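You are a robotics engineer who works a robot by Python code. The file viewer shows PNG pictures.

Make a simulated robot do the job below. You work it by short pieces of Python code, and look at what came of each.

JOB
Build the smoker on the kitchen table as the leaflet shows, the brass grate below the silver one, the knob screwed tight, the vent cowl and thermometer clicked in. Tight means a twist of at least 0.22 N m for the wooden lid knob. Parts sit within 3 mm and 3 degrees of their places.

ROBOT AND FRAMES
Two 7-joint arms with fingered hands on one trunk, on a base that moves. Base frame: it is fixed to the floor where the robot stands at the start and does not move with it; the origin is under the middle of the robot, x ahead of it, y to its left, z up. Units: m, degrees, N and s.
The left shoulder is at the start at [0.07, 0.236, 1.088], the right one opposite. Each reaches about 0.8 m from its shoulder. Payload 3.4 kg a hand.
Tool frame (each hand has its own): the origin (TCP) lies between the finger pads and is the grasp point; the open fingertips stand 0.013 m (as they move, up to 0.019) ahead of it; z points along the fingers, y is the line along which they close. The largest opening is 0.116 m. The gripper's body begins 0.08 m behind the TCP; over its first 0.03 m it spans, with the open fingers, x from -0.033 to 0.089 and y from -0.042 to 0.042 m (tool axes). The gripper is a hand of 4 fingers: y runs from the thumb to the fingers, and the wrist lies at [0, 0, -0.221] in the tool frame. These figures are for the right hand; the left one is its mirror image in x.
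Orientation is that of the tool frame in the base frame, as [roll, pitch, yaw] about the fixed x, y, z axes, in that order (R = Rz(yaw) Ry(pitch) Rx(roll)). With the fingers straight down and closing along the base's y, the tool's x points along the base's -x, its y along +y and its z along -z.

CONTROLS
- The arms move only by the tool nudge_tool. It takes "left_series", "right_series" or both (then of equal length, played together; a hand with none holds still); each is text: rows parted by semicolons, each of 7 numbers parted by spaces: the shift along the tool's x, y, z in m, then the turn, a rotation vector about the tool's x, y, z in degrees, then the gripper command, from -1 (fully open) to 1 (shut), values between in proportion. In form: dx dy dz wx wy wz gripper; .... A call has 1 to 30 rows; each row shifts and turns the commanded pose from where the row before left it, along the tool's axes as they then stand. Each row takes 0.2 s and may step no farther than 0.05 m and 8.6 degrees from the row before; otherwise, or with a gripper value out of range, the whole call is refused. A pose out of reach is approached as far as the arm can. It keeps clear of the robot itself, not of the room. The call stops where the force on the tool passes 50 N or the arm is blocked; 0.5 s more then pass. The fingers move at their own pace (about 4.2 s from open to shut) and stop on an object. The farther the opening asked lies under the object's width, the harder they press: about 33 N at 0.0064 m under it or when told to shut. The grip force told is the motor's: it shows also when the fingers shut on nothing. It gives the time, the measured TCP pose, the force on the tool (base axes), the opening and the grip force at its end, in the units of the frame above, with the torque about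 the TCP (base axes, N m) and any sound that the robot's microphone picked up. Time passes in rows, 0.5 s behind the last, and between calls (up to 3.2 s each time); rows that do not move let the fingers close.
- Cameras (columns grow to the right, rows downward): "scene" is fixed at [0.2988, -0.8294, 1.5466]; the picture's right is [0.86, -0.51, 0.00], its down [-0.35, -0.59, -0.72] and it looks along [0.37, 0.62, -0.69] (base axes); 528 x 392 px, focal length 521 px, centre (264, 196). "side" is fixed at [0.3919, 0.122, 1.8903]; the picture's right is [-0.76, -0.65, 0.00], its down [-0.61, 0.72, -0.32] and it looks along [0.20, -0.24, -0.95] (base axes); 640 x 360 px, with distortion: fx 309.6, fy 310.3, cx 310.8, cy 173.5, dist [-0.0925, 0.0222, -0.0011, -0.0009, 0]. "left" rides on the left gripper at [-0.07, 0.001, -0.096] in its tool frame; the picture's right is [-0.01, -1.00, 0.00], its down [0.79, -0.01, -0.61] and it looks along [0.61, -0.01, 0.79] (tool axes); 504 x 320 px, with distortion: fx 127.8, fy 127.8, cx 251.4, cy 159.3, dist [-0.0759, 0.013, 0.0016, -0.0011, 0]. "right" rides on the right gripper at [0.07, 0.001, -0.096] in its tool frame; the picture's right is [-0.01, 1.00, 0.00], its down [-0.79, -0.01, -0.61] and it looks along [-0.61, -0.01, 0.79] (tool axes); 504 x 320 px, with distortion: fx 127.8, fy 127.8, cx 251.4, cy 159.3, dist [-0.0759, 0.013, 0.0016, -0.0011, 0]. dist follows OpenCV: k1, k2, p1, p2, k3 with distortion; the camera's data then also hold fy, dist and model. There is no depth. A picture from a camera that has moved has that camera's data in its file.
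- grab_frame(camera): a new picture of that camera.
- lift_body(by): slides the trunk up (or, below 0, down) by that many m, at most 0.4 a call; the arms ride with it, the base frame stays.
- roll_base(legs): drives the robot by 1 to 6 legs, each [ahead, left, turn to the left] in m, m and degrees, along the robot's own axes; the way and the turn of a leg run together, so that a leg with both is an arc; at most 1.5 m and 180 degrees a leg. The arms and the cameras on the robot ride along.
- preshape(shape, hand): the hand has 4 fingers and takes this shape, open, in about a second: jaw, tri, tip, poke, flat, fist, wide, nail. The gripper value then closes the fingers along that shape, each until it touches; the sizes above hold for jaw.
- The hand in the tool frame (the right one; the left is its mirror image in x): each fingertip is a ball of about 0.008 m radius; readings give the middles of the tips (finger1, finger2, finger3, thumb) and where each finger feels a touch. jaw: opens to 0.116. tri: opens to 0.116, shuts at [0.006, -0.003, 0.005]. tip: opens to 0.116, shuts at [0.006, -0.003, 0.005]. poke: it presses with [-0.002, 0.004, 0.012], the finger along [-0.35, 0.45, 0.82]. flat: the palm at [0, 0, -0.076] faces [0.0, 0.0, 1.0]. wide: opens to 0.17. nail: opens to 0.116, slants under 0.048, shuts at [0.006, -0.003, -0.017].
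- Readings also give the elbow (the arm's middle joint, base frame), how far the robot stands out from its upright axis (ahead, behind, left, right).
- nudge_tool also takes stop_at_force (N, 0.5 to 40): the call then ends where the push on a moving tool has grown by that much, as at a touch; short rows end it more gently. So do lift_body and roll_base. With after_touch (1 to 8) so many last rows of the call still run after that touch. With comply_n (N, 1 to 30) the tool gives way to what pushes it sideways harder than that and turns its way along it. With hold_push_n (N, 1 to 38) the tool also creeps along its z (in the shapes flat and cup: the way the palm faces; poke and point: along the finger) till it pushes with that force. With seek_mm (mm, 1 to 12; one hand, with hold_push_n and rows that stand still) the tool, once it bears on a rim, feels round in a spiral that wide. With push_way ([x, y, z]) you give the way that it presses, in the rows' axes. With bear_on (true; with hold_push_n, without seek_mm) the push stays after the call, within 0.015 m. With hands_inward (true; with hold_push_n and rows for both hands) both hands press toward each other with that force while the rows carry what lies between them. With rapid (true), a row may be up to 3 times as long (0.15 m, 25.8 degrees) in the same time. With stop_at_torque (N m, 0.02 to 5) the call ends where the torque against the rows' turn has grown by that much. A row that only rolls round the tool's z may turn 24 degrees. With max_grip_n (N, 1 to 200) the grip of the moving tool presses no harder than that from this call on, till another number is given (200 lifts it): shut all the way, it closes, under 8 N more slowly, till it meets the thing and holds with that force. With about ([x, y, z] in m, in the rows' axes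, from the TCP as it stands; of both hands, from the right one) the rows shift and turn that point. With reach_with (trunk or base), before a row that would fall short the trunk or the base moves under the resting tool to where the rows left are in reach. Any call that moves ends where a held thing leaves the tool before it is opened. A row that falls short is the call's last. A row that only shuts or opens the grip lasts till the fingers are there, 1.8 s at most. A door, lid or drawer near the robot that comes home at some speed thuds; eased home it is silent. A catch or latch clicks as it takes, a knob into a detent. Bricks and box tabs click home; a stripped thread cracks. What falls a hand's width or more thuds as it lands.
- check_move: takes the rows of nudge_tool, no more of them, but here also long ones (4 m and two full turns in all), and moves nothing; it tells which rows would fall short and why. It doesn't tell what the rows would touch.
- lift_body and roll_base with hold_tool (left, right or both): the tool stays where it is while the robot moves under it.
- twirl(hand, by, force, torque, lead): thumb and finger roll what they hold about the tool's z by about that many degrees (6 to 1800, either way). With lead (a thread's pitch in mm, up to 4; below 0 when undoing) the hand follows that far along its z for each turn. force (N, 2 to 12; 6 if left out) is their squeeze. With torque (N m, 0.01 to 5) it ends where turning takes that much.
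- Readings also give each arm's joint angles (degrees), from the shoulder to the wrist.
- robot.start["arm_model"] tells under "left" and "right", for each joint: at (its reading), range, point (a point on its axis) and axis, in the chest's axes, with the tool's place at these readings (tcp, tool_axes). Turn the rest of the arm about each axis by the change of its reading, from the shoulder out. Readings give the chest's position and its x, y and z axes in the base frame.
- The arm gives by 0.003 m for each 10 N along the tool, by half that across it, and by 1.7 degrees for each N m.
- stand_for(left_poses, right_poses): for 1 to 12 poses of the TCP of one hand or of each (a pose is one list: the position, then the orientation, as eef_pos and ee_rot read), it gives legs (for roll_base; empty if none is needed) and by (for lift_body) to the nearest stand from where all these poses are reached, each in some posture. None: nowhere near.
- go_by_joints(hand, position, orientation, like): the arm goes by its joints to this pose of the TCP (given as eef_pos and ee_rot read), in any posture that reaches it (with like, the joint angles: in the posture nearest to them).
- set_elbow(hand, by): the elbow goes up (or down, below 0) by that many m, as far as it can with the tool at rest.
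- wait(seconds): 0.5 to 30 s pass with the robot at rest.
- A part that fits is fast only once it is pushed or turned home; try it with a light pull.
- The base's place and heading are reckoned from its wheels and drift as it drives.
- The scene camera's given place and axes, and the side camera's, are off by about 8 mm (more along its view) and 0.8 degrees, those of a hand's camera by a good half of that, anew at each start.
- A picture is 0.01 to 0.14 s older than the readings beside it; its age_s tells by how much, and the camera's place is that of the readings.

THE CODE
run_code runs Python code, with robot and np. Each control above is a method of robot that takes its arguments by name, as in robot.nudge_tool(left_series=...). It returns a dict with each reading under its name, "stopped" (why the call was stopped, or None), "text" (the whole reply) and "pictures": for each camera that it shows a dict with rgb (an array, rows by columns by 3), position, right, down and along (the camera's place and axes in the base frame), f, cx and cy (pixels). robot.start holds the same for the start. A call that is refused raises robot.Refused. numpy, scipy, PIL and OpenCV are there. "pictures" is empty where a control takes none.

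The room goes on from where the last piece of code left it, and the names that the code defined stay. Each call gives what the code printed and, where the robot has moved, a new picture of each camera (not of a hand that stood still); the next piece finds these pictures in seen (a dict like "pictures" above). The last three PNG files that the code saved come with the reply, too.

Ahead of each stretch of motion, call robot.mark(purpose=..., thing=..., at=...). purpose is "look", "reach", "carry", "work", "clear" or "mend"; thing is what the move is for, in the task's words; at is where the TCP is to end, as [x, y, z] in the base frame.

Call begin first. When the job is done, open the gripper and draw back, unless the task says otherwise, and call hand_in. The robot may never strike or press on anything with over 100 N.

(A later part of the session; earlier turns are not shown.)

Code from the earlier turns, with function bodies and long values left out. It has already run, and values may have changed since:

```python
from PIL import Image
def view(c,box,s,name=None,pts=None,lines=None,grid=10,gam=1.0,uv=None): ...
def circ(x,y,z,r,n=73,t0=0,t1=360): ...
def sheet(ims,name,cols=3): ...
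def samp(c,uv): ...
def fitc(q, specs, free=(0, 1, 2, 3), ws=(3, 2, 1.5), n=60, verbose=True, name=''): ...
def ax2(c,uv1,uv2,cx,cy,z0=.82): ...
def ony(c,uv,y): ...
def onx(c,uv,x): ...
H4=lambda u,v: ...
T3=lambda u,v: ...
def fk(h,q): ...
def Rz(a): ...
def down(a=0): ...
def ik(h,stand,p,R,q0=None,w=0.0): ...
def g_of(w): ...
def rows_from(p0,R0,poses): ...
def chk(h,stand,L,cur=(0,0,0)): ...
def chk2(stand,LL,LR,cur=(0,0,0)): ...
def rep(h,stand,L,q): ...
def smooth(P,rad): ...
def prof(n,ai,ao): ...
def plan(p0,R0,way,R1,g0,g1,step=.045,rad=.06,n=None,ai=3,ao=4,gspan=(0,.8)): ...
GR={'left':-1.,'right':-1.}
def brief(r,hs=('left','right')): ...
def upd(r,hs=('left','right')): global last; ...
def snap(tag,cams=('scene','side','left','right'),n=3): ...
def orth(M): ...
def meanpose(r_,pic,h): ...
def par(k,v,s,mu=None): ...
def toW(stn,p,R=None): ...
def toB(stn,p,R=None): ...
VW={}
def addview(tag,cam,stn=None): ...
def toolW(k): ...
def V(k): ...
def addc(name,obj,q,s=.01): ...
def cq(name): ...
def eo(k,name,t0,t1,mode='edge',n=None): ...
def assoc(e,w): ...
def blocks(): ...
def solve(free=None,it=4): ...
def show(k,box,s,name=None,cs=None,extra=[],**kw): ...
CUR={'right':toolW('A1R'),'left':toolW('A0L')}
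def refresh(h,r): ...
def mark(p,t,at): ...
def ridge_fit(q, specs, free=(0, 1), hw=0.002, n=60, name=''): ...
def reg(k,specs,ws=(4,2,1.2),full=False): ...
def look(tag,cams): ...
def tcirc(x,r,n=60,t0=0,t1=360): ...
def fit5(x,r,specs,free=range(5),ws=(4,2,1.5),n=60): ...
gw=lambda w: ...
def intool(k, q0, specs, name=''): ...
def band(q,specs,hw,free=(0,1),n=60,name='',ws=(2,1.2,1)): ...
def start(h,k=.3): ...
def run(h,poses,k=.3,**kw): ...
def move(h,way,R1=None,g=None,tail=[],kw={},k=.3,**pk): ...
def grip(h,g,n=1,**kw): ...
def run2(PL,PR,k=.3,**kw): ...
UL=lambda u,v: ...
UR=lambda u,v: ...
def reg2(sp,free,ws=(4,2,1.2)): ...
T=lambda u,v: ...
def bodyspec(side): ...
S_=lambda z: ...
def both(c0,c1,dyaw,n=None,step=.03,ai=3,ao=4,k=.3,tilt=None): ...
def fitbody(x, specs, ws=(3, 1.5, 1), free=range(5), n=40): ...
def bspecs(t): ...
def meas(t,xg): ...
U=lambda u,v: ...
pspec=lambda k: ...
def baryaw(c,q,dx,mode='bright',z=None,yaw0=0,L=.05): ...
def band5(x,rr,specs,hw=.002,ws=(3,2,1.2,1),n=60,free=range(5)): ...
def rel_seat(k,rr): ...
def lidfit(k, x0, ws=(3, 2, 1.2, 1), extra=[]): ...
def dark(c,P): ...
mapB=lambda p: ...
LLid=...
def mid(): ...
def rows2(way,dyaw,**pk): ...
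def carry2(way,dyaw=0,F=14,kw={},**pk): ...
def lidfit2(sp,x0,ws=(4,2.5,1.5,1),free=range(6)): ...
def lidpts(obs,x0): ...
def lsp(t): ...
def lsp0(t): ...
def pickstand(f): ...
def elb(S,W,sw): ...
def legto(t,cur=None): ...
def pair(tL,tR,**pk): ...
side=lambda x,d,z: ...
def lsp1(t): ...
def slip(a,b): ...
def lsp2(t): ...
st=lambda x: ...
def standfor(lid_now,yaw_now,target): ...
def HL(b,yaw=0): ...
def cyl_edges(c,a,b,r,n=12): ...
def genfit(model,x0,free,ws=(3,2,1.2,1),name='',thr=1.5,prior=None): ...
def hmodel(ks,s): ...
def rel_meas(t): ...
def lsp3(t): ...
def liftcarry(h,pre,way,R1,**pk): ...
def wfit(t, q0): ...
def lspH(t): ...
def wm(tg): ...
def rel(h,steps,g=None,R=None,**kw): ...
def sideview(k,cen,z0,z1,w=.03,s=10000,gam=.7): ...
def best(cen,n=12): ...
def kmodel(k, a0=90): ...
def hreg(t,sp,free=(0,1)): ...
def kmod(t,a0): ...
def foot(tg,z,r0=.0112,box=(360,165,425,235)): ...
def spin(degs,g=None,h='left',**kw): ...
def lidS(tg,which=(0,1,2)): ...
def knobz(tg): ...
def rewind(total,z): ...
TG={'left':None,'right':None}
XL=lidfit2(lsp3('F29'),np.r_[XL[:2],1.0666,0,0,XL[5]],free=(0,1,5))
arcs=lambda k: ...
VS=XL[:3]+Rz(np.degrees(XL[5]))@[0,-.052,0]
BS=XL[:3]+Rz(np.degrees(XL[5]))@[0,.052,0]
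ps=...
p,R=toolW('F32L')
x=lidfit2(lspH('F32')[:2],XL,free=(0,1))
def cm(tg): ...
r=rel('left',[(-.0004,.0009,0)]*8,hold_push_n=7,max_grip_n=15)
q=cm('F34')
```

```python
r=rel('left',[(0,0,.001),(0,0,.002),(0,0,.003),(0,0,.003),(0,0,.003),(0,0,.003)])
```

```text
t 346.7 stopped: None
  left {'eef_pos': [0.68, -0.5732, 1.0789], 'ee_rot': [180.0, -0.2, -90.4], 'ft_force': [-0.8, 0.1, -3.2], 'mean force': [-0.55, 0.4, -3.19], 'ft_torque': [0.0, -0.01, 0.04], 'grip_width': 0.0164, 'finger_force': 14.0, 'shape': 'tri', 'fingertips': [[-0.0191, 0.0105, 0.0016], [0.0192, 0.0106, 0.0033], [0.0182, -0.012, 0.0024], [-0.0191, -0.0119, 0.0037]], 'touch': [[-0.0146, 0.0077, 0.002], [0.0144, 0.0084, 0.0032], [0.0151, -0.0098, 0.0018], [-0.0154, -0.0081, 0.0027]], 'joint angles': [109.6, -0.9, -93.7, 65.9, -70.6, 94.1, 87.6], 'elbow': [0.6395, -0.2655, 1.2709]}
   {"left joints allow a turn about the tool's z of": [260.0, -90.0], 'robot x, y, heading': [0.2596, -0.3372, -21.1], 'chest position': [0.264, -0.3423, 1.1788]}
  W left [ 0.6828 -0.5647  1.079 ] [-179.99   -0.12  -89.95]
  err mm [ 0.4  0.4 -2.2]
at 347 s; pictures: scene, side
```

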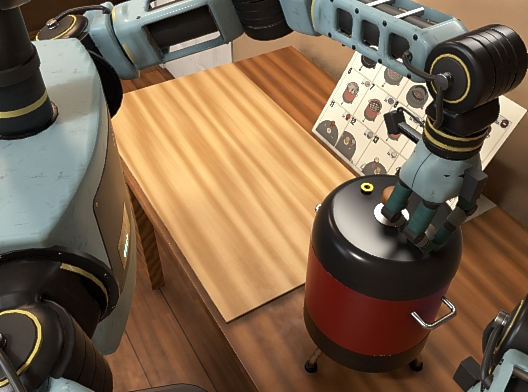

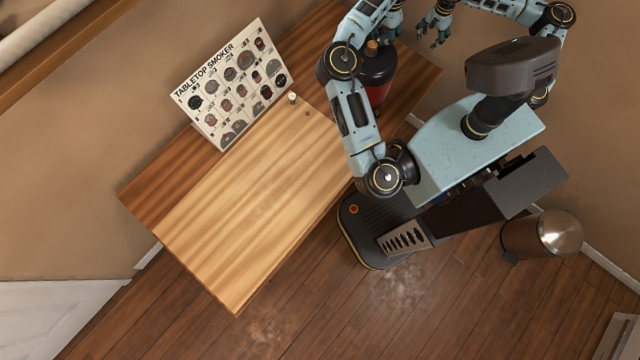

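```python
mark('clear','vent cowl',CUR['left'][0]+[0,0,.05])
r=rel('left',[(0,0,-.0013),(0,0,-.0013)],g=g_of(.028))
T0=cq('thermo'); TG['left']=None
mark('reach','thermometer',[T0[0],T0[1],.81])
p=CUR['left'][0]
ps=plan(*CUR['left'],[[p[0],p[1]-.001,1.15],[.86,-.38,1.11],[T0[0],T0[1],.93],[T0[0],T0[1],.845]],down(90),GR['left'],g_of(.036),rad=.05,ai=4,ao=4)
print(np.array([a[0] for a in ps[:8]])); print(robot.check_move(left_series=rows_from(*CUR['left'],ps))['text'][:200])
r=run('left',ps)
look('F35',['scene','side','left'])
XL2=lidfit2(lsp3('F35')[:3]+lsp3('F35')[5:],XL,free=(0,1,5))
q=fitc(T0,[(V('F35L'),0,360,'edge')],free=(0,1),name='thermo')
sheet([sideview(k,T0,.745,.83,s=7000) for k in('F9L','F30L','B19L')]+[view(V('F35L'),(210,100,290,190),6,gam=.8,lines=[circ(*q)]),view(V('F35S'),(345,165,445,265),5,gam=.7,grid=0)],'a.png',3)
```

```text
t 347.6 stopped: None
  left {'eef_pos': [0.6796, -0.5729, 1.0784], 'ee_rot': [180.0, -0.2, -90.4], 'ft_force': [1.2, -0.3, 0.7], 'ft_torque': [0.01, 0.03, -0.04], 'grip_width': 0.0263, 'finger_force': 0.1, 'shape': 'tri', 'fingertips': [[-0.019, 0.0172, 0.0032], [0.0185, 0.0168, 0.003], [0.0191, -0.0165, 0.0032], [-0.0181, -0.0179, 0.0032]], 'joint angles': [109.6, -0.9, -93.7, 66.0, -70.6, 94.0, 87.7], 'elbow': [0.6395, -0.2655, 1.2709]}
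   {"left joints allow a turn about the tool's z of": [260.0, -90.0], 'robot x, y, heading': [0.2596, -0.3372, -21.1], 'chest position': [0.2638, -0.3421, 1.1788]}
  W left [ 0.6824 -0.5644  1.0785] [-179.98   -0.14  -89.96]
  err mm [-0.4  0.3  0.8]
[[ 0.6824 -0.5645  1.0859]
 [ 0.6825 -0.5646  1.104 ]
 [ 0.6881 -0.5592  1.1312]
 [ 0.7129 -0.5335  1.1429]
 [ 0.742  -0.5031  1.1366]
 [ 0.7711 -0.4728  1.13  ]
 [ 0.8002 -0.4424  1.1235]
 [ 0.8293 -0.412   1.1167]]
every row is in reach
left fingertips at the last pose, as now bent (base frame): [[0.866, -0.324, 0.841], [0.866, -0.362, 0.841], [0.899, -0.362, 0.841], [0.901, -0.324, 0.841]]
t 351.8 stopped: None
  left {'eef_pos': [0.8807, -0.3429, 0.8429], 'ee_rot': [179.9, -0.1, -90.5], 'ft_force': [-0.1, -0.1, -0.3], 'ft_torque': [0.01, -0.01, 0.01], 'grip_width': 0.0353, 'finger_force': 0.0, 'shape': 'tri', 'fingertips': [[-0.0197, 0.0263, 0.0049], [0.0191, 0.0252, 0.0052], [0.0193, -0.0263, 0.0053], [-0.0188, -0.0259, 0.0051]], 'joint angles': [85.5, 31.6, -104.5, 64.5, -86.0, 73.0, 53.4], 'elbow': [0.6858, -0.1202, 1.1505]}
   {"left joints allow a turn about the tool's z of": [220.0, -120.0], 'robot x, y, heading': [0.2596, -0.3372, -21.1], 'chest position': [0.2647, -0.3417, 1.1784]}
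  W left [ 0.8818 -0.3337  0.8423] [179.85  -0.03 -90.04]
  err mm [-0.9 -2.2 -2.7]
lid [ 0.6861 -0.5126  1.0666] [0.   0.   0.03] [(28, -0.11, 0.21), (30, 0.0, 0.11), (30, 0.09, 0.1), (30, 0.11, 0.21), (30, 0.2, 0.2)]
thermo [ 0.8823 -0.3318  0.8105  0.0167] n 59 mad 0.38
at 352 s; pictures: scene, left, side, a.png
```

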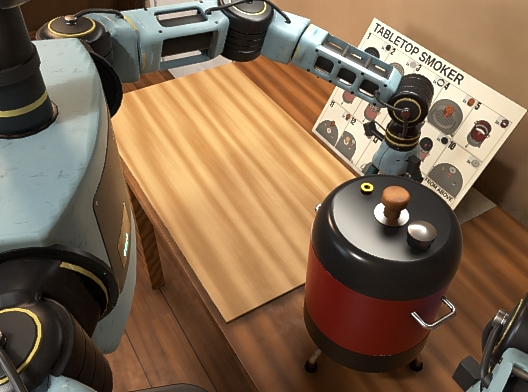

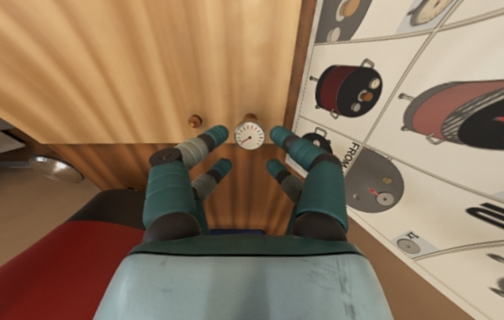

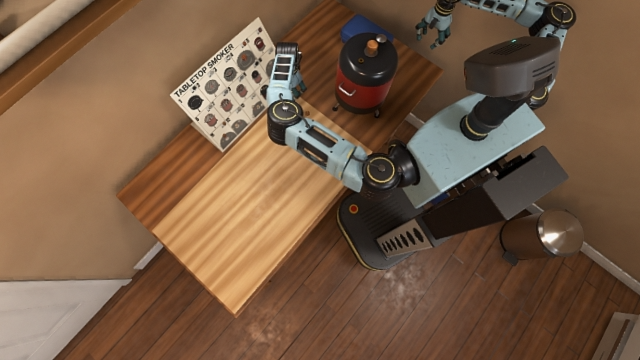

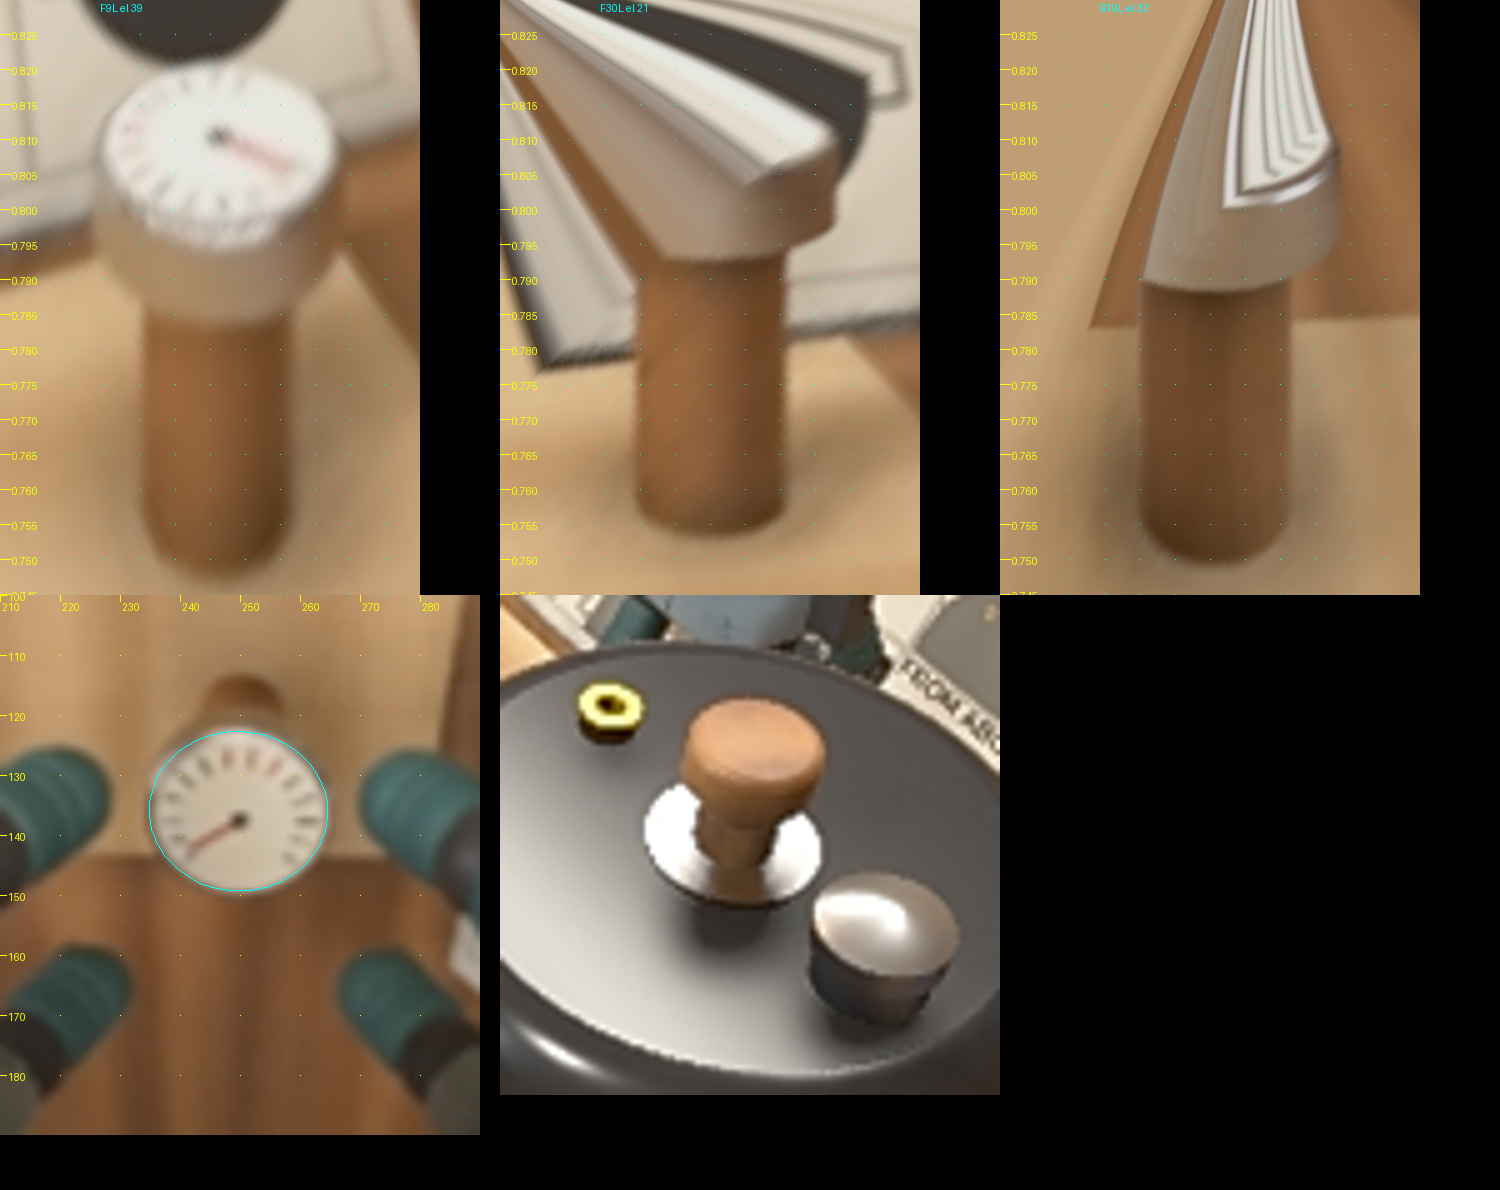

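```python
r=move('left',[[q[0],q[1]-.0006,.825],[q[0],q[1]-.0006,.8105]],down(90),step=.013,rad=.01,g=g_of(.028),gspan=(.3,1))
look('F36',['left'])
q=fitc([q[0],q[1],.8105,.0172],[(V('F36L'),0,360,'edge')],free=(0,1),name='thermo'); q3=fitc(q,[(V('F36L'),0,360,'edge')],free=(0,1,3),name='r'); p,R=toolW('F36L'); print(R.T@(q[:3]-p))
sheet([view(V('F36L'),(205,110,295,190),7,gam=.9,lines=[circ(*q)]),view(V('F9L'),(385,130,455,185),10,gam=.9,grid=0),view(V('F36L'),(300,40,440,160),5,gam=.9,grid=0)],'a.png',2)
```

```text
t 353.4 stopped: None
  left {'eef_pos': [0.8831, -0.3423, 0.8118], 'ee_rot': [179.9, -0.1, -90.5], 'ft_force': [-0.1, -0.2, -0.1], 'ft_torque': [0.03, -0.01, 0.01], 'grip_width': 0.0289, 'finger_force': 0.0, 'shape': 'tri', 'fingertips': [[-0.0189, 0.0217, 0.0045], [0.0185, 0.0218, 0.0036], [0.0195, -0.0216, 0.004], [-0.0182, -0.0219, 0.0045]], 'joint angles': [81.9, 29.3, -104.8, 60.1, -86.6, 70.0, 51.7], 'elbow': [0.6821, -0.1328, 1.1386]}
   {"left joints allow a turn about the tool's z of": [220.0, -120.0], 'robot x, y, heading': [0.2596, -0.3372, -21.1], 'chest position': [0.2647, -0.3417, 1.1784]}
  W left [ 0.8846 -0.3323  0.8113] [179.83  -0.09 -90.05]
  err mm [2.3 0.  0.8]
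thermo [ 0.8828 -0.3308  0.8105  0.0172] n 47 mad 0.26
r [ 0.8834 -0.3318  0.8105  0.0162] n 55 mad 0.11
[-0.0016  0.0018  0.0008]
at 353 s; pictures: scene, left, side, a.png
```

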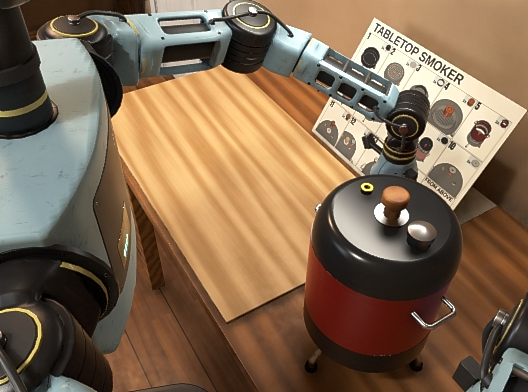

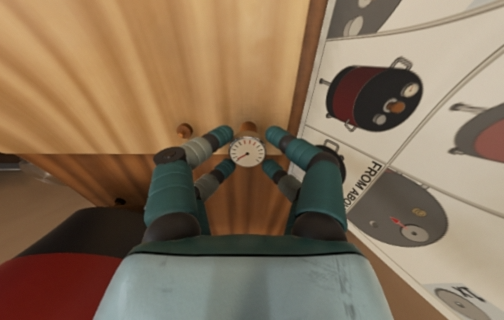

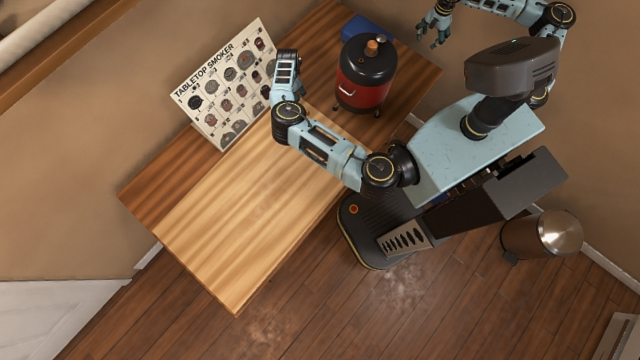

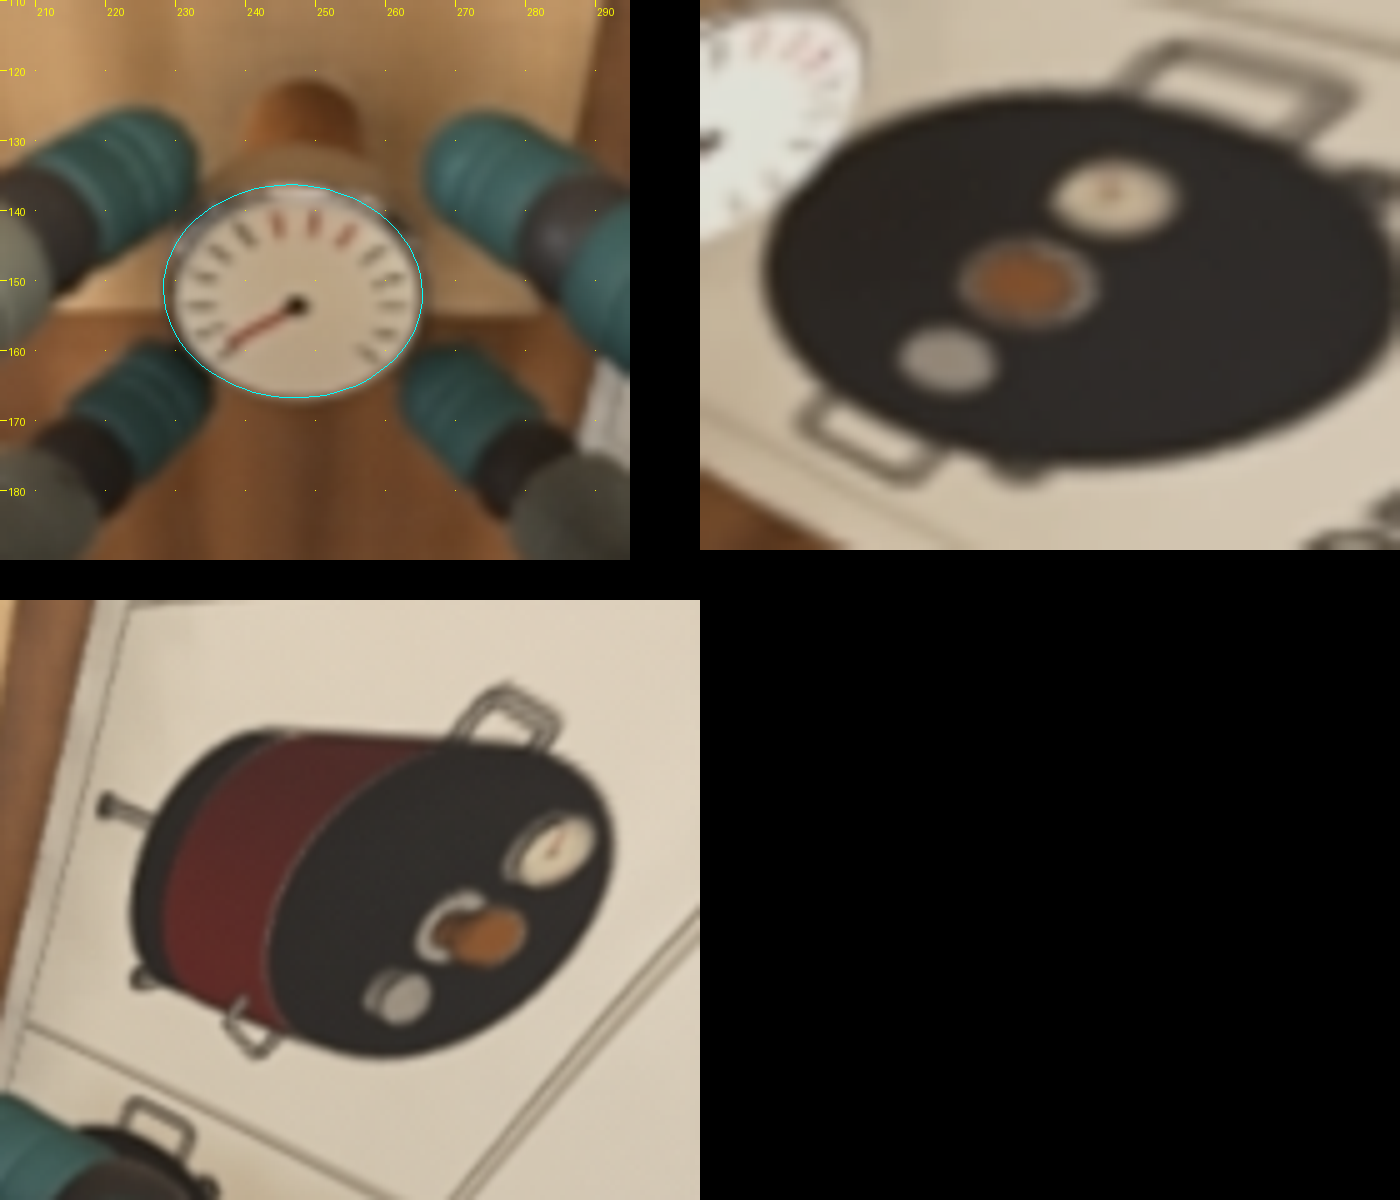

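```python
def leaf(k,y0,y1,s0,s1,res=6000,gam=1.0):
    a=np.array([.946,0,.748]); u=np.array([1.09-.946,0,1.015-.748]); u/=np.linalg.norm(u)
    Y,S=np.meshgrid(np.arange(y0,y1,-1/res),np.arange(s1,s0,-1/res)); P=a+S[...,None]*u+Y[...,None]*np.array([0,1.,0])
    c=V(k); uv=c.proj(P.reshape(-1,3)).reshape(*Y.shape,2); return Image.fromarray((255*(samp(c,uv).clip(0,255)/255)**gam).astype(np.uint8))
sheet([leaf('F9L',-.30,-.42,-.005,.10),leaf('F3L',-.30,-.42,-.005,.10),leaf('D2R',-.07,-.22,-.005,.12,4800),leaf('E2R',-.07,-.22,-.005,.12,4800)],'a.png',2)
c=V('F36L'); X,Y=np.meshgrid(np.arange(.025,-.025,-1e-4),np.arange(.025,-.025,-1e-4),indexing='ij'); P=np.stack([X+.8834,Y-.3318,0*X+.8105],-1)
Image.fromarray(samp(c,c.proj(P.reshape(-1,3)).reshape(*X.shape,2)).clip(0,255).astype(np.uint8)).save('b.png')
```

```text
at 353 s; pictures: a.png, b.png
```

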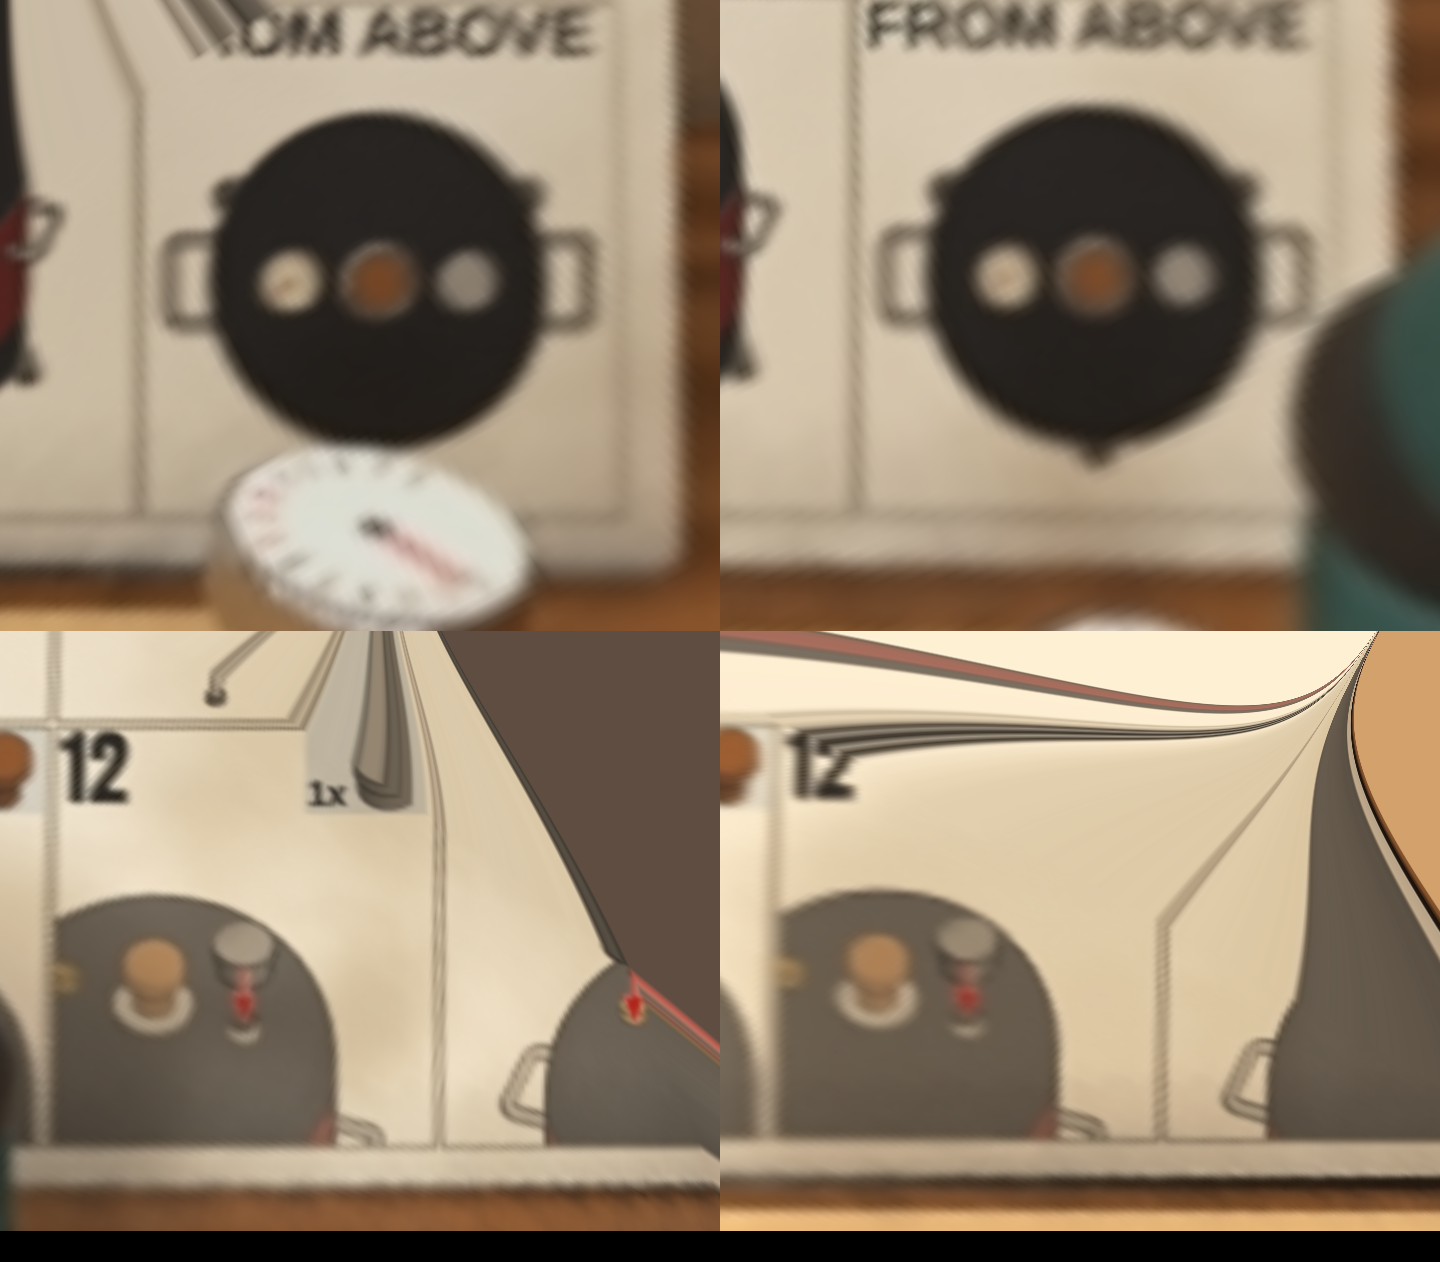

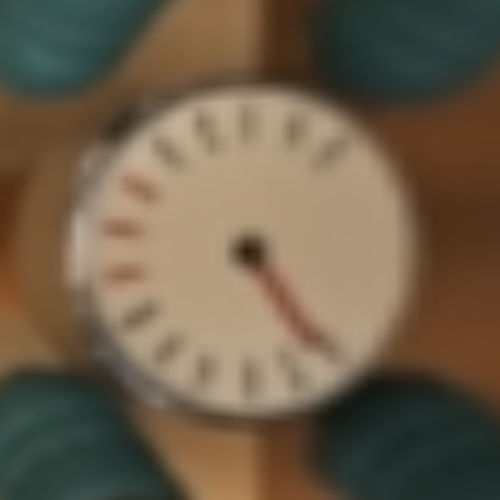

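```python
leaf('D8R',.02,-.42,0,.31,3200).save('a.png'); leaf('E5R',.02,-.42,0,.31,3200).save('b.png')
def top(k,z,w=.13,res=2500,gam=.7):
    c=V(k); X,Y=np.meshgrid(np.arange(w,-w,-1/res),np.arange(w,-w,-1/res),indexing='ij'); P=np.stack([X+.6856,Y-.5115,0*X+z],-1)
    return Image.fromarray((255*(samp(c,c.proj(P.reshape(-1,3)).reshape(*X.shape,2)).clip(0,255)/255)**gam).astype(np.uint8))
print([k for k in VW if k.endswith('S')])
top('E5S',.993).save('c.png')
```

```text
['0S', 'A0S', 'A1S', 'A2S', 'A5S', 'A6S', 'A7S', 'A10S', 'A11S', 'A12S', 'A13S', 'A15S', 'A16S', 'C0S', 'C2S', 'B0S', 'B1S', 'B2S', 'B3S', 'B7S', 'B8S', 'B9S', 'B11S', 'B14S', 'B15S', 'B16S', 'B18S', 'B20S', 'B21S', 'B23S', 'B24S', 'B26S', 'B27S', 'D0S', 'D2S', 'D3S', 'D4S', 'D5S', 'D6S', 'D7S', 'D8S', 'E0S', 'E1S', 'E2S', 'E4S', 'E5S', 'F0S', 'F3S', 'F6S', 'F7S', 'F8S', 'F9S', 'F12S', 'F13S', 'F14S', 'F15S', 'F16S', 'F17S', 'F18S', 'F19S', 'F20S', 'F21S', 'F22S', 'F23S', 'F24S', 'F25S', 'F26S', 'F27S', 'F28S', 'F29S', 'F30S', 'F31S', 'F32S', 'F33S', 'F34S', 'F35S']
at 353 s; pictures: a.png, b.png, c.png
```

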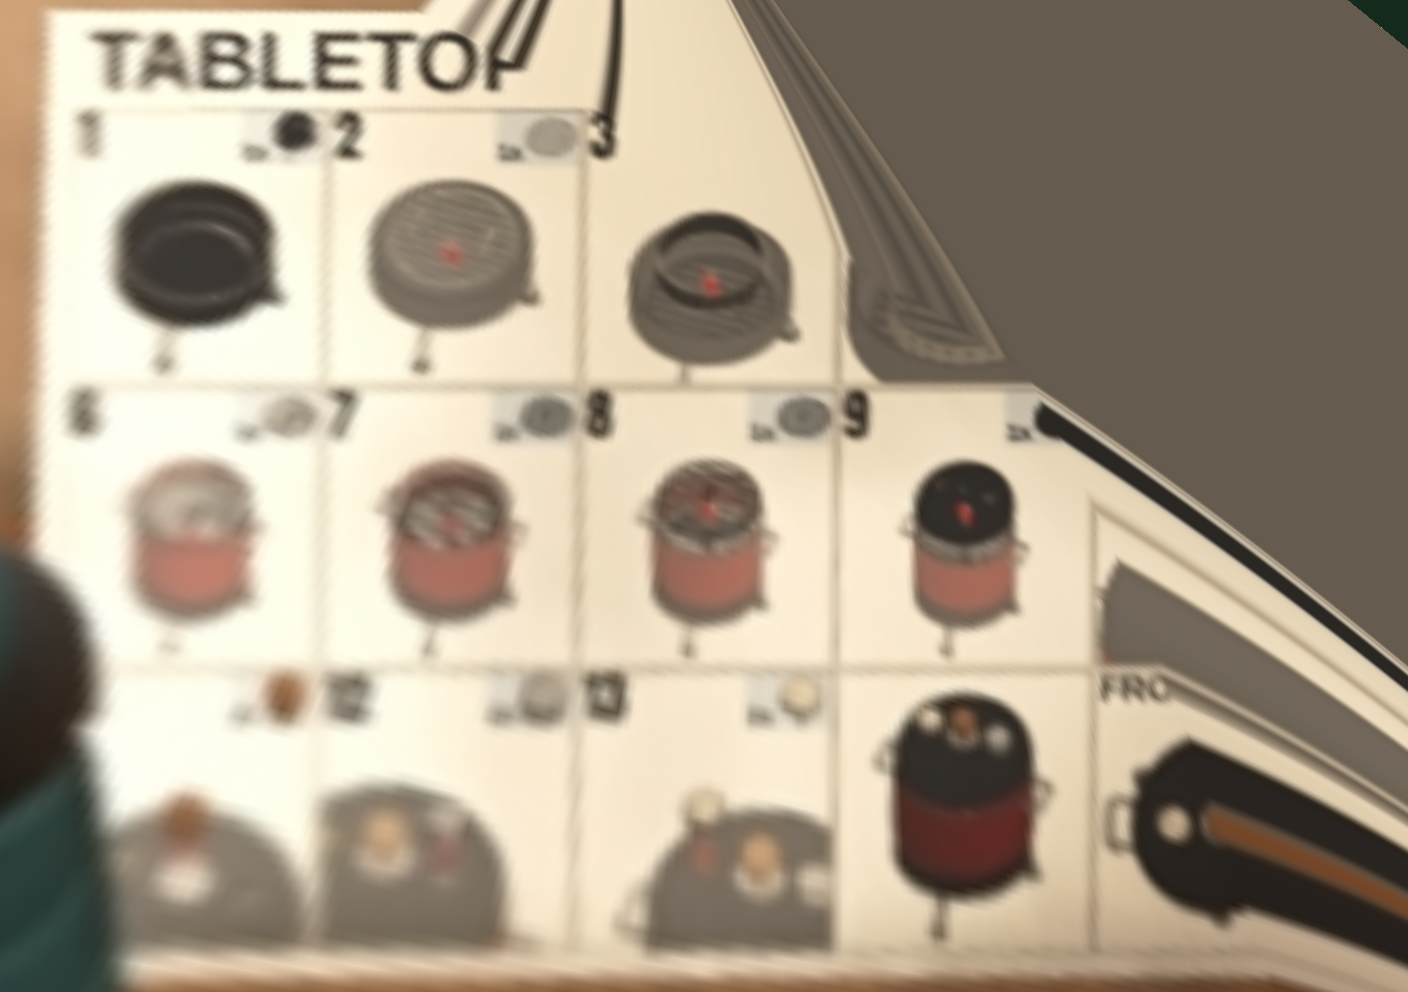

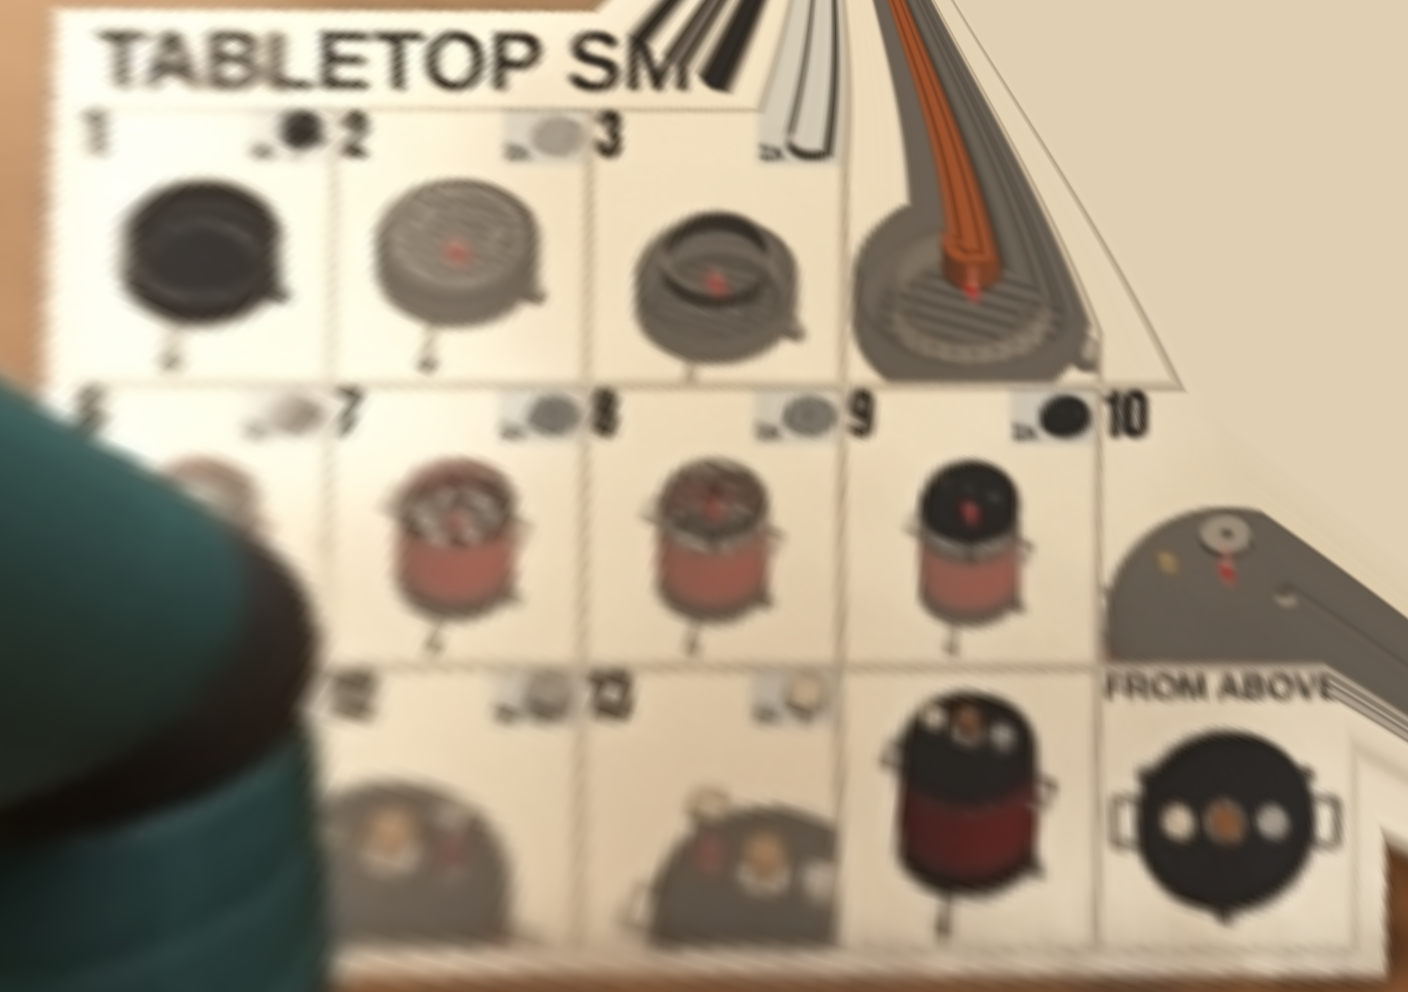

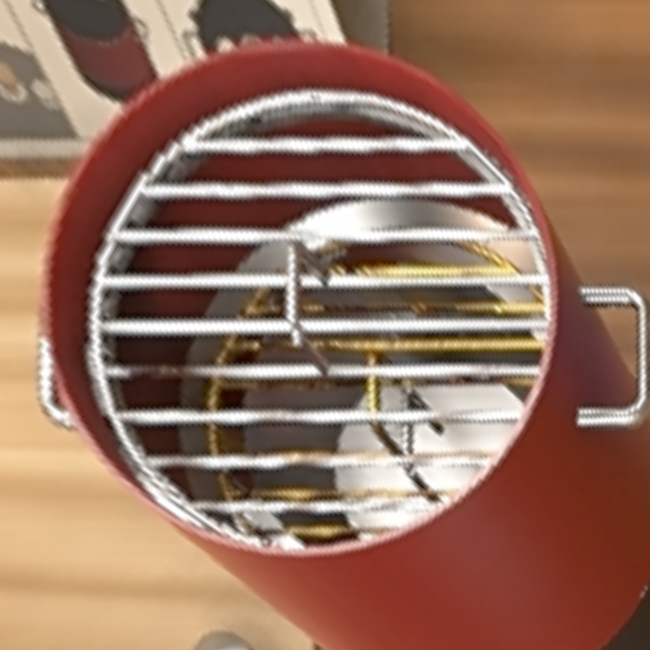

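```python
r=spin([-10,-20,-22,-22,-16],g=g_of(.032))
look('F37',['left'])
q=fitc([.8834,-.3318,.8105,.0162],[(V('F37L'),0,360,'edge')],free=(0,1),name='thermo',ws=(3,1.5,1)); p,R=toolW('F37L'); print(R.T@(q[:3]-p))
view(V('F37L'),(205,110,295,190),7,'a.png',gam=.9,lines=[circ(*q)])
```

```text
t 355.1 stopped: None
  left {'eef_pos': [0.8826, -0.3432, 0.8099], 'ee_rot': [180.0, 0.0, -0.6], 'ft_force': [-0.1, -0.1, 0.7], 'ft_torque': [0.0, -0.02, -0.01], 'grip_width': 0.0336, 'finger_force': 0.0, 'shape': 'tri', 'fingertips': [[-0.0188, 0.0238, 0.0043], [0.0187, 0.0241, 0.0036], [0.0198, -0.0234, 0.0039], [-0.0178, -0.0241, 0.0031]], 'joint angles': [83.0, 28.8, -107.3, 60.0, -85.0, 68.9, 141.7], 'elbow': [0.6826, -0.1338, 1.1401]}
   {"left joints allow a turn about the tool's z of": [310.0, -30.0], 'robot x, y, heading': [0.2596, -0.3372, -21.1], 'chest position': [0.2647, -0.3418, 1.1789]}
  W left [ 0.8837 -0.3333  0.8098] [179.96   0.1   -0.17]
thermo [ 0.8821 -0.3316  0.8105  0.0162] n 52 mad 0.31
[-0.0016 -0.0017 -0.0007]
at 355 s; pictures: scene, left, side, a.png
```

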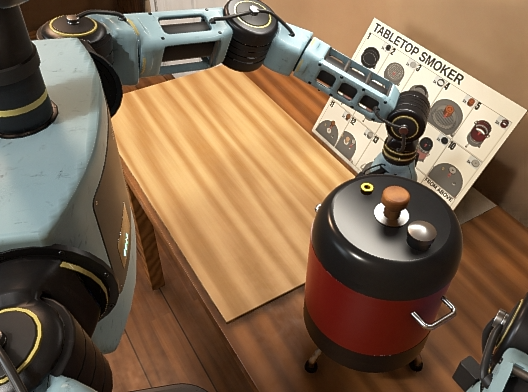

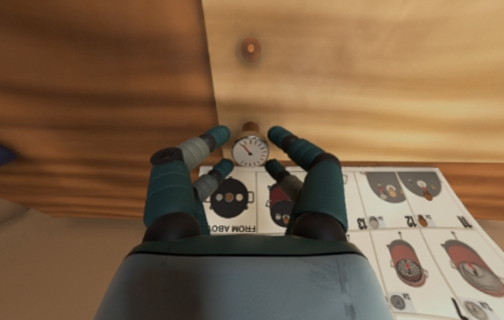

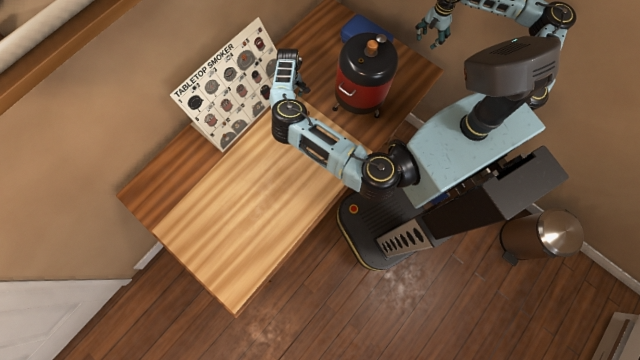

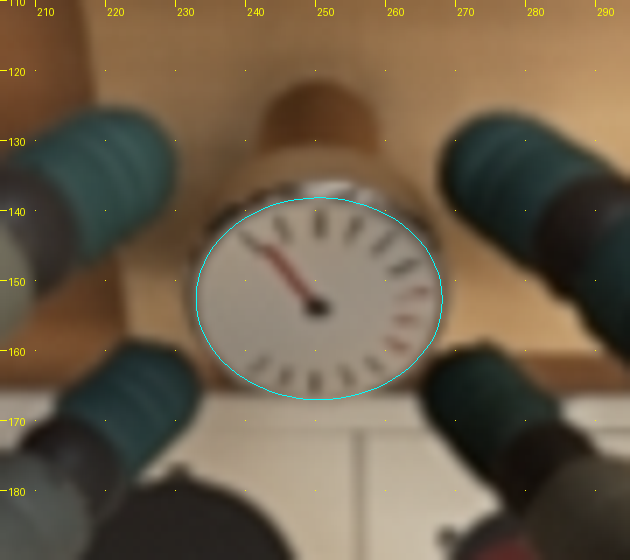

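```python
p,R=CUR['left']; TG['left']=None; t=p+[-.0009,.0013,-.0011]
r=run('left',[(t,R,g_of(.026)),(t,R,g_of(.020)),(t,R,1),(t,R,1)],max_grip_n=10)
look('F38',['left'])
q=fitc(q,[(V('F38L'),0,360,'edge')],free=(0,1,2),name='thermo',ws=(2,1.2,1)); p,R=toolW('F38L'); print(R.T@(q[:3]-p))
view(V('F38L'),(205,110,295,190),7,'a.png',gam=.9,lines=[circ(*q)])
```

```text
t 357.1 stopped: None
  left {'eef_pos': [0.8818, -0.3396, 0.8104], 'ee_rot': [179.9, 0.1, -0.7], 'ft_force': [0.1, -0.4, 0.2], 'mean force': [0.23, -0.1, 0.06], 'ft_torque': [0.0, -0.02, -0.03], 'grip_width': 0.0183, 'finger_force': 9.9, 'shape': 'tri', 'fingertips': [[-0.0189, 0.014, 0.0033], [0.0188, 0.013, 0.0029], [0.0189, -0.0145, 0.003], [-0.0198, -0.0148, 0.0031]], 'touch': [[-0.0145, 0.0096, 0.004], [0.0143, 0.01, 0.0037], [0.0135, -0.0106, 0.0032], [-0.0138, -0.0113, 0.0033]], 'joint angles': [82.9, 29.3, -107.4, 60.6, -85.1, 68.7, 141.8], 'elbow': [0.6831, -0.1304, 1.1398]}
   {"left joints allow a turn about the tool's z of": [310.0, -30.0], 'robot x, y, heading': [0.2596, -0.3372, -21.1], 'chest position': [0.2647, -0.3417, 1.1789]}
  W left [ 0.8821 -0.3302  0.8099] [179.96   0.15  -0.27]
  err mm [-0.7  1.7  1.1]
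thermo [ 0.8817 -0.3298  0.8125  0.0162] n 52 mad 0.17
[-0.0004 -0.0004 -0.0026]
at 357 s; pictures: scene, left, side, a.png
```

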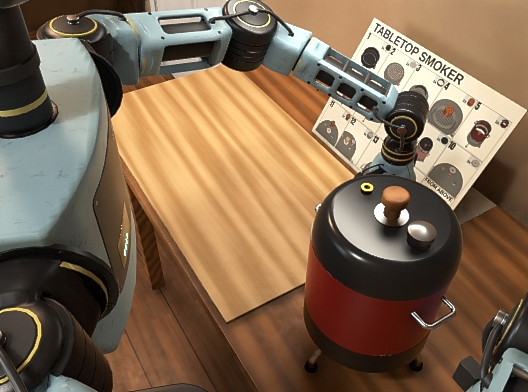

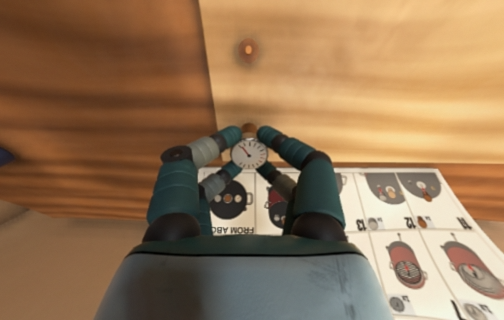

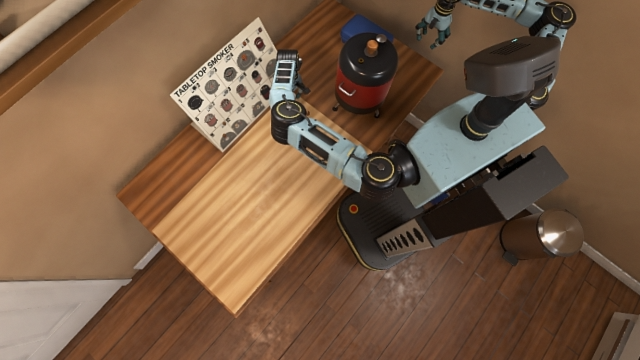

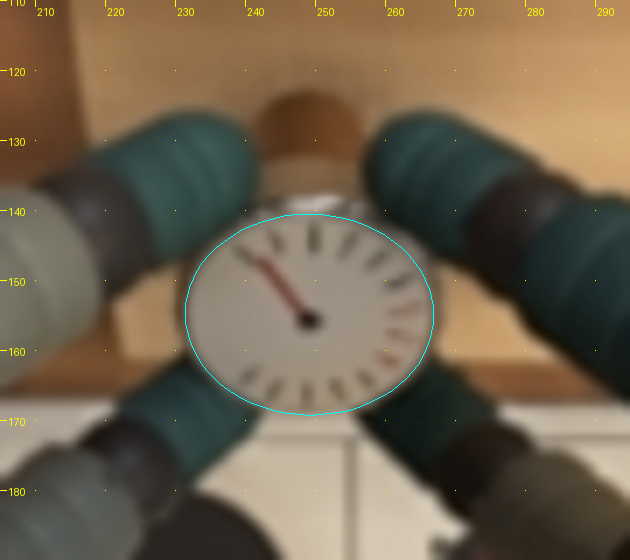

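```python
XL=lidfit2(lsp3('F35')[1:3],XL,free=(0,1)); BS=XL[:3]+Rz(np.degrees(XL[5]))@[0,.052,0]; print(BS)
p,R=CUR['left']; TG['left']=None
ps=[(p+[0,0,d],R,GR['left']) for d in(.004,.012,.024,.038,.054)]
ps+=plan(ps[-1][0],R,[[.85,-.35,1.15],[BS[0],BS[1]-.001,1.135]],down(89.3),GR['left'],GR['left'],step=.04,rad=.09,ai=2,ao=5)
print(len(ps),robot.check_move(left_series=rows_from(p,R,ps))['text'][:200])
mark('carry','thermometer',[BS[0],BS[1],1.076])
r=run('left',ps)
look('F39',['scene','side','left'])
p,R=toolW('F39L')
sheet([view(V('F39L'),(210,85,290,185),7,gam=.6,lines=LLid(XL)[:1]),view(V('F39S'),(335,120,410,200),9,gam=.7,lines=LLid(XL)[:1],pts=[p+R@[0,0,d] for d in(.02,.03,.04,.05)])],'a.png',2)
```

```text
lid [ 0.6852 -0.5128  1.0666] [ 0.    0.   -1.01] [(30, 0.0, 0.11), (30, 0.1, 0.11)]
[ 0.6861 -0.4608  1.0666]
20 every row is in reach
left fingertips at the last pose, as now bent (base frame): [[0.67, -0.453, 1.131], [0.67, -0.491, 1.131], [0.698, -0.491, 1.131], [0.698, -0.453, 1.131]]
t 361.6 stopped: None
  left {'eef_pos': [0.684, -0.4724, 1.1337], 'ee_rot': [-179.9, 0.0, -91.0], 'ft_force': [-0.2, 0.4, -0.5], 'ft_torque': [0.02, 0.0, 0.03], 'grip_width': 0.0183, 'finger_force': 10.6, 'shape': 'tri', 'fingertips': [[-0.0189, 0.014, 0.0033], [0.0188, 0.013, 0.0029], [0.0189, -0.0145, 0.003], [-0.0198, -0.0148, 0.0031]], 'touch': [[-0.0147, 0.01, 0.0026], [0.0144, 0.0111, 0.0032], [0.0141, -0.0107, 0.0038], [-0.0135, -0.0114, 0.0037]], 'joint angles': [113.0, 19.4, -86.6, 87.2, -68.6, 101.6, 90.9], 'elbow': [0.6653, -0.1753, 1.2868]}
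   {"left joints allow a turn about the tool's z of": [260.0, -110.0], 'robot x, y, heading': [0.2596, -0.3372, -21.1], 'chest position': [0.2627, -0.3406, 1.1805]}
  W left [ 0.6855 -0.4645  1.1336] [-179.93    0.09  -90.54]
  err mm [-0.6 -2.6 -1.4]
at 362 s; pictures: scene, left, side, a.png
```

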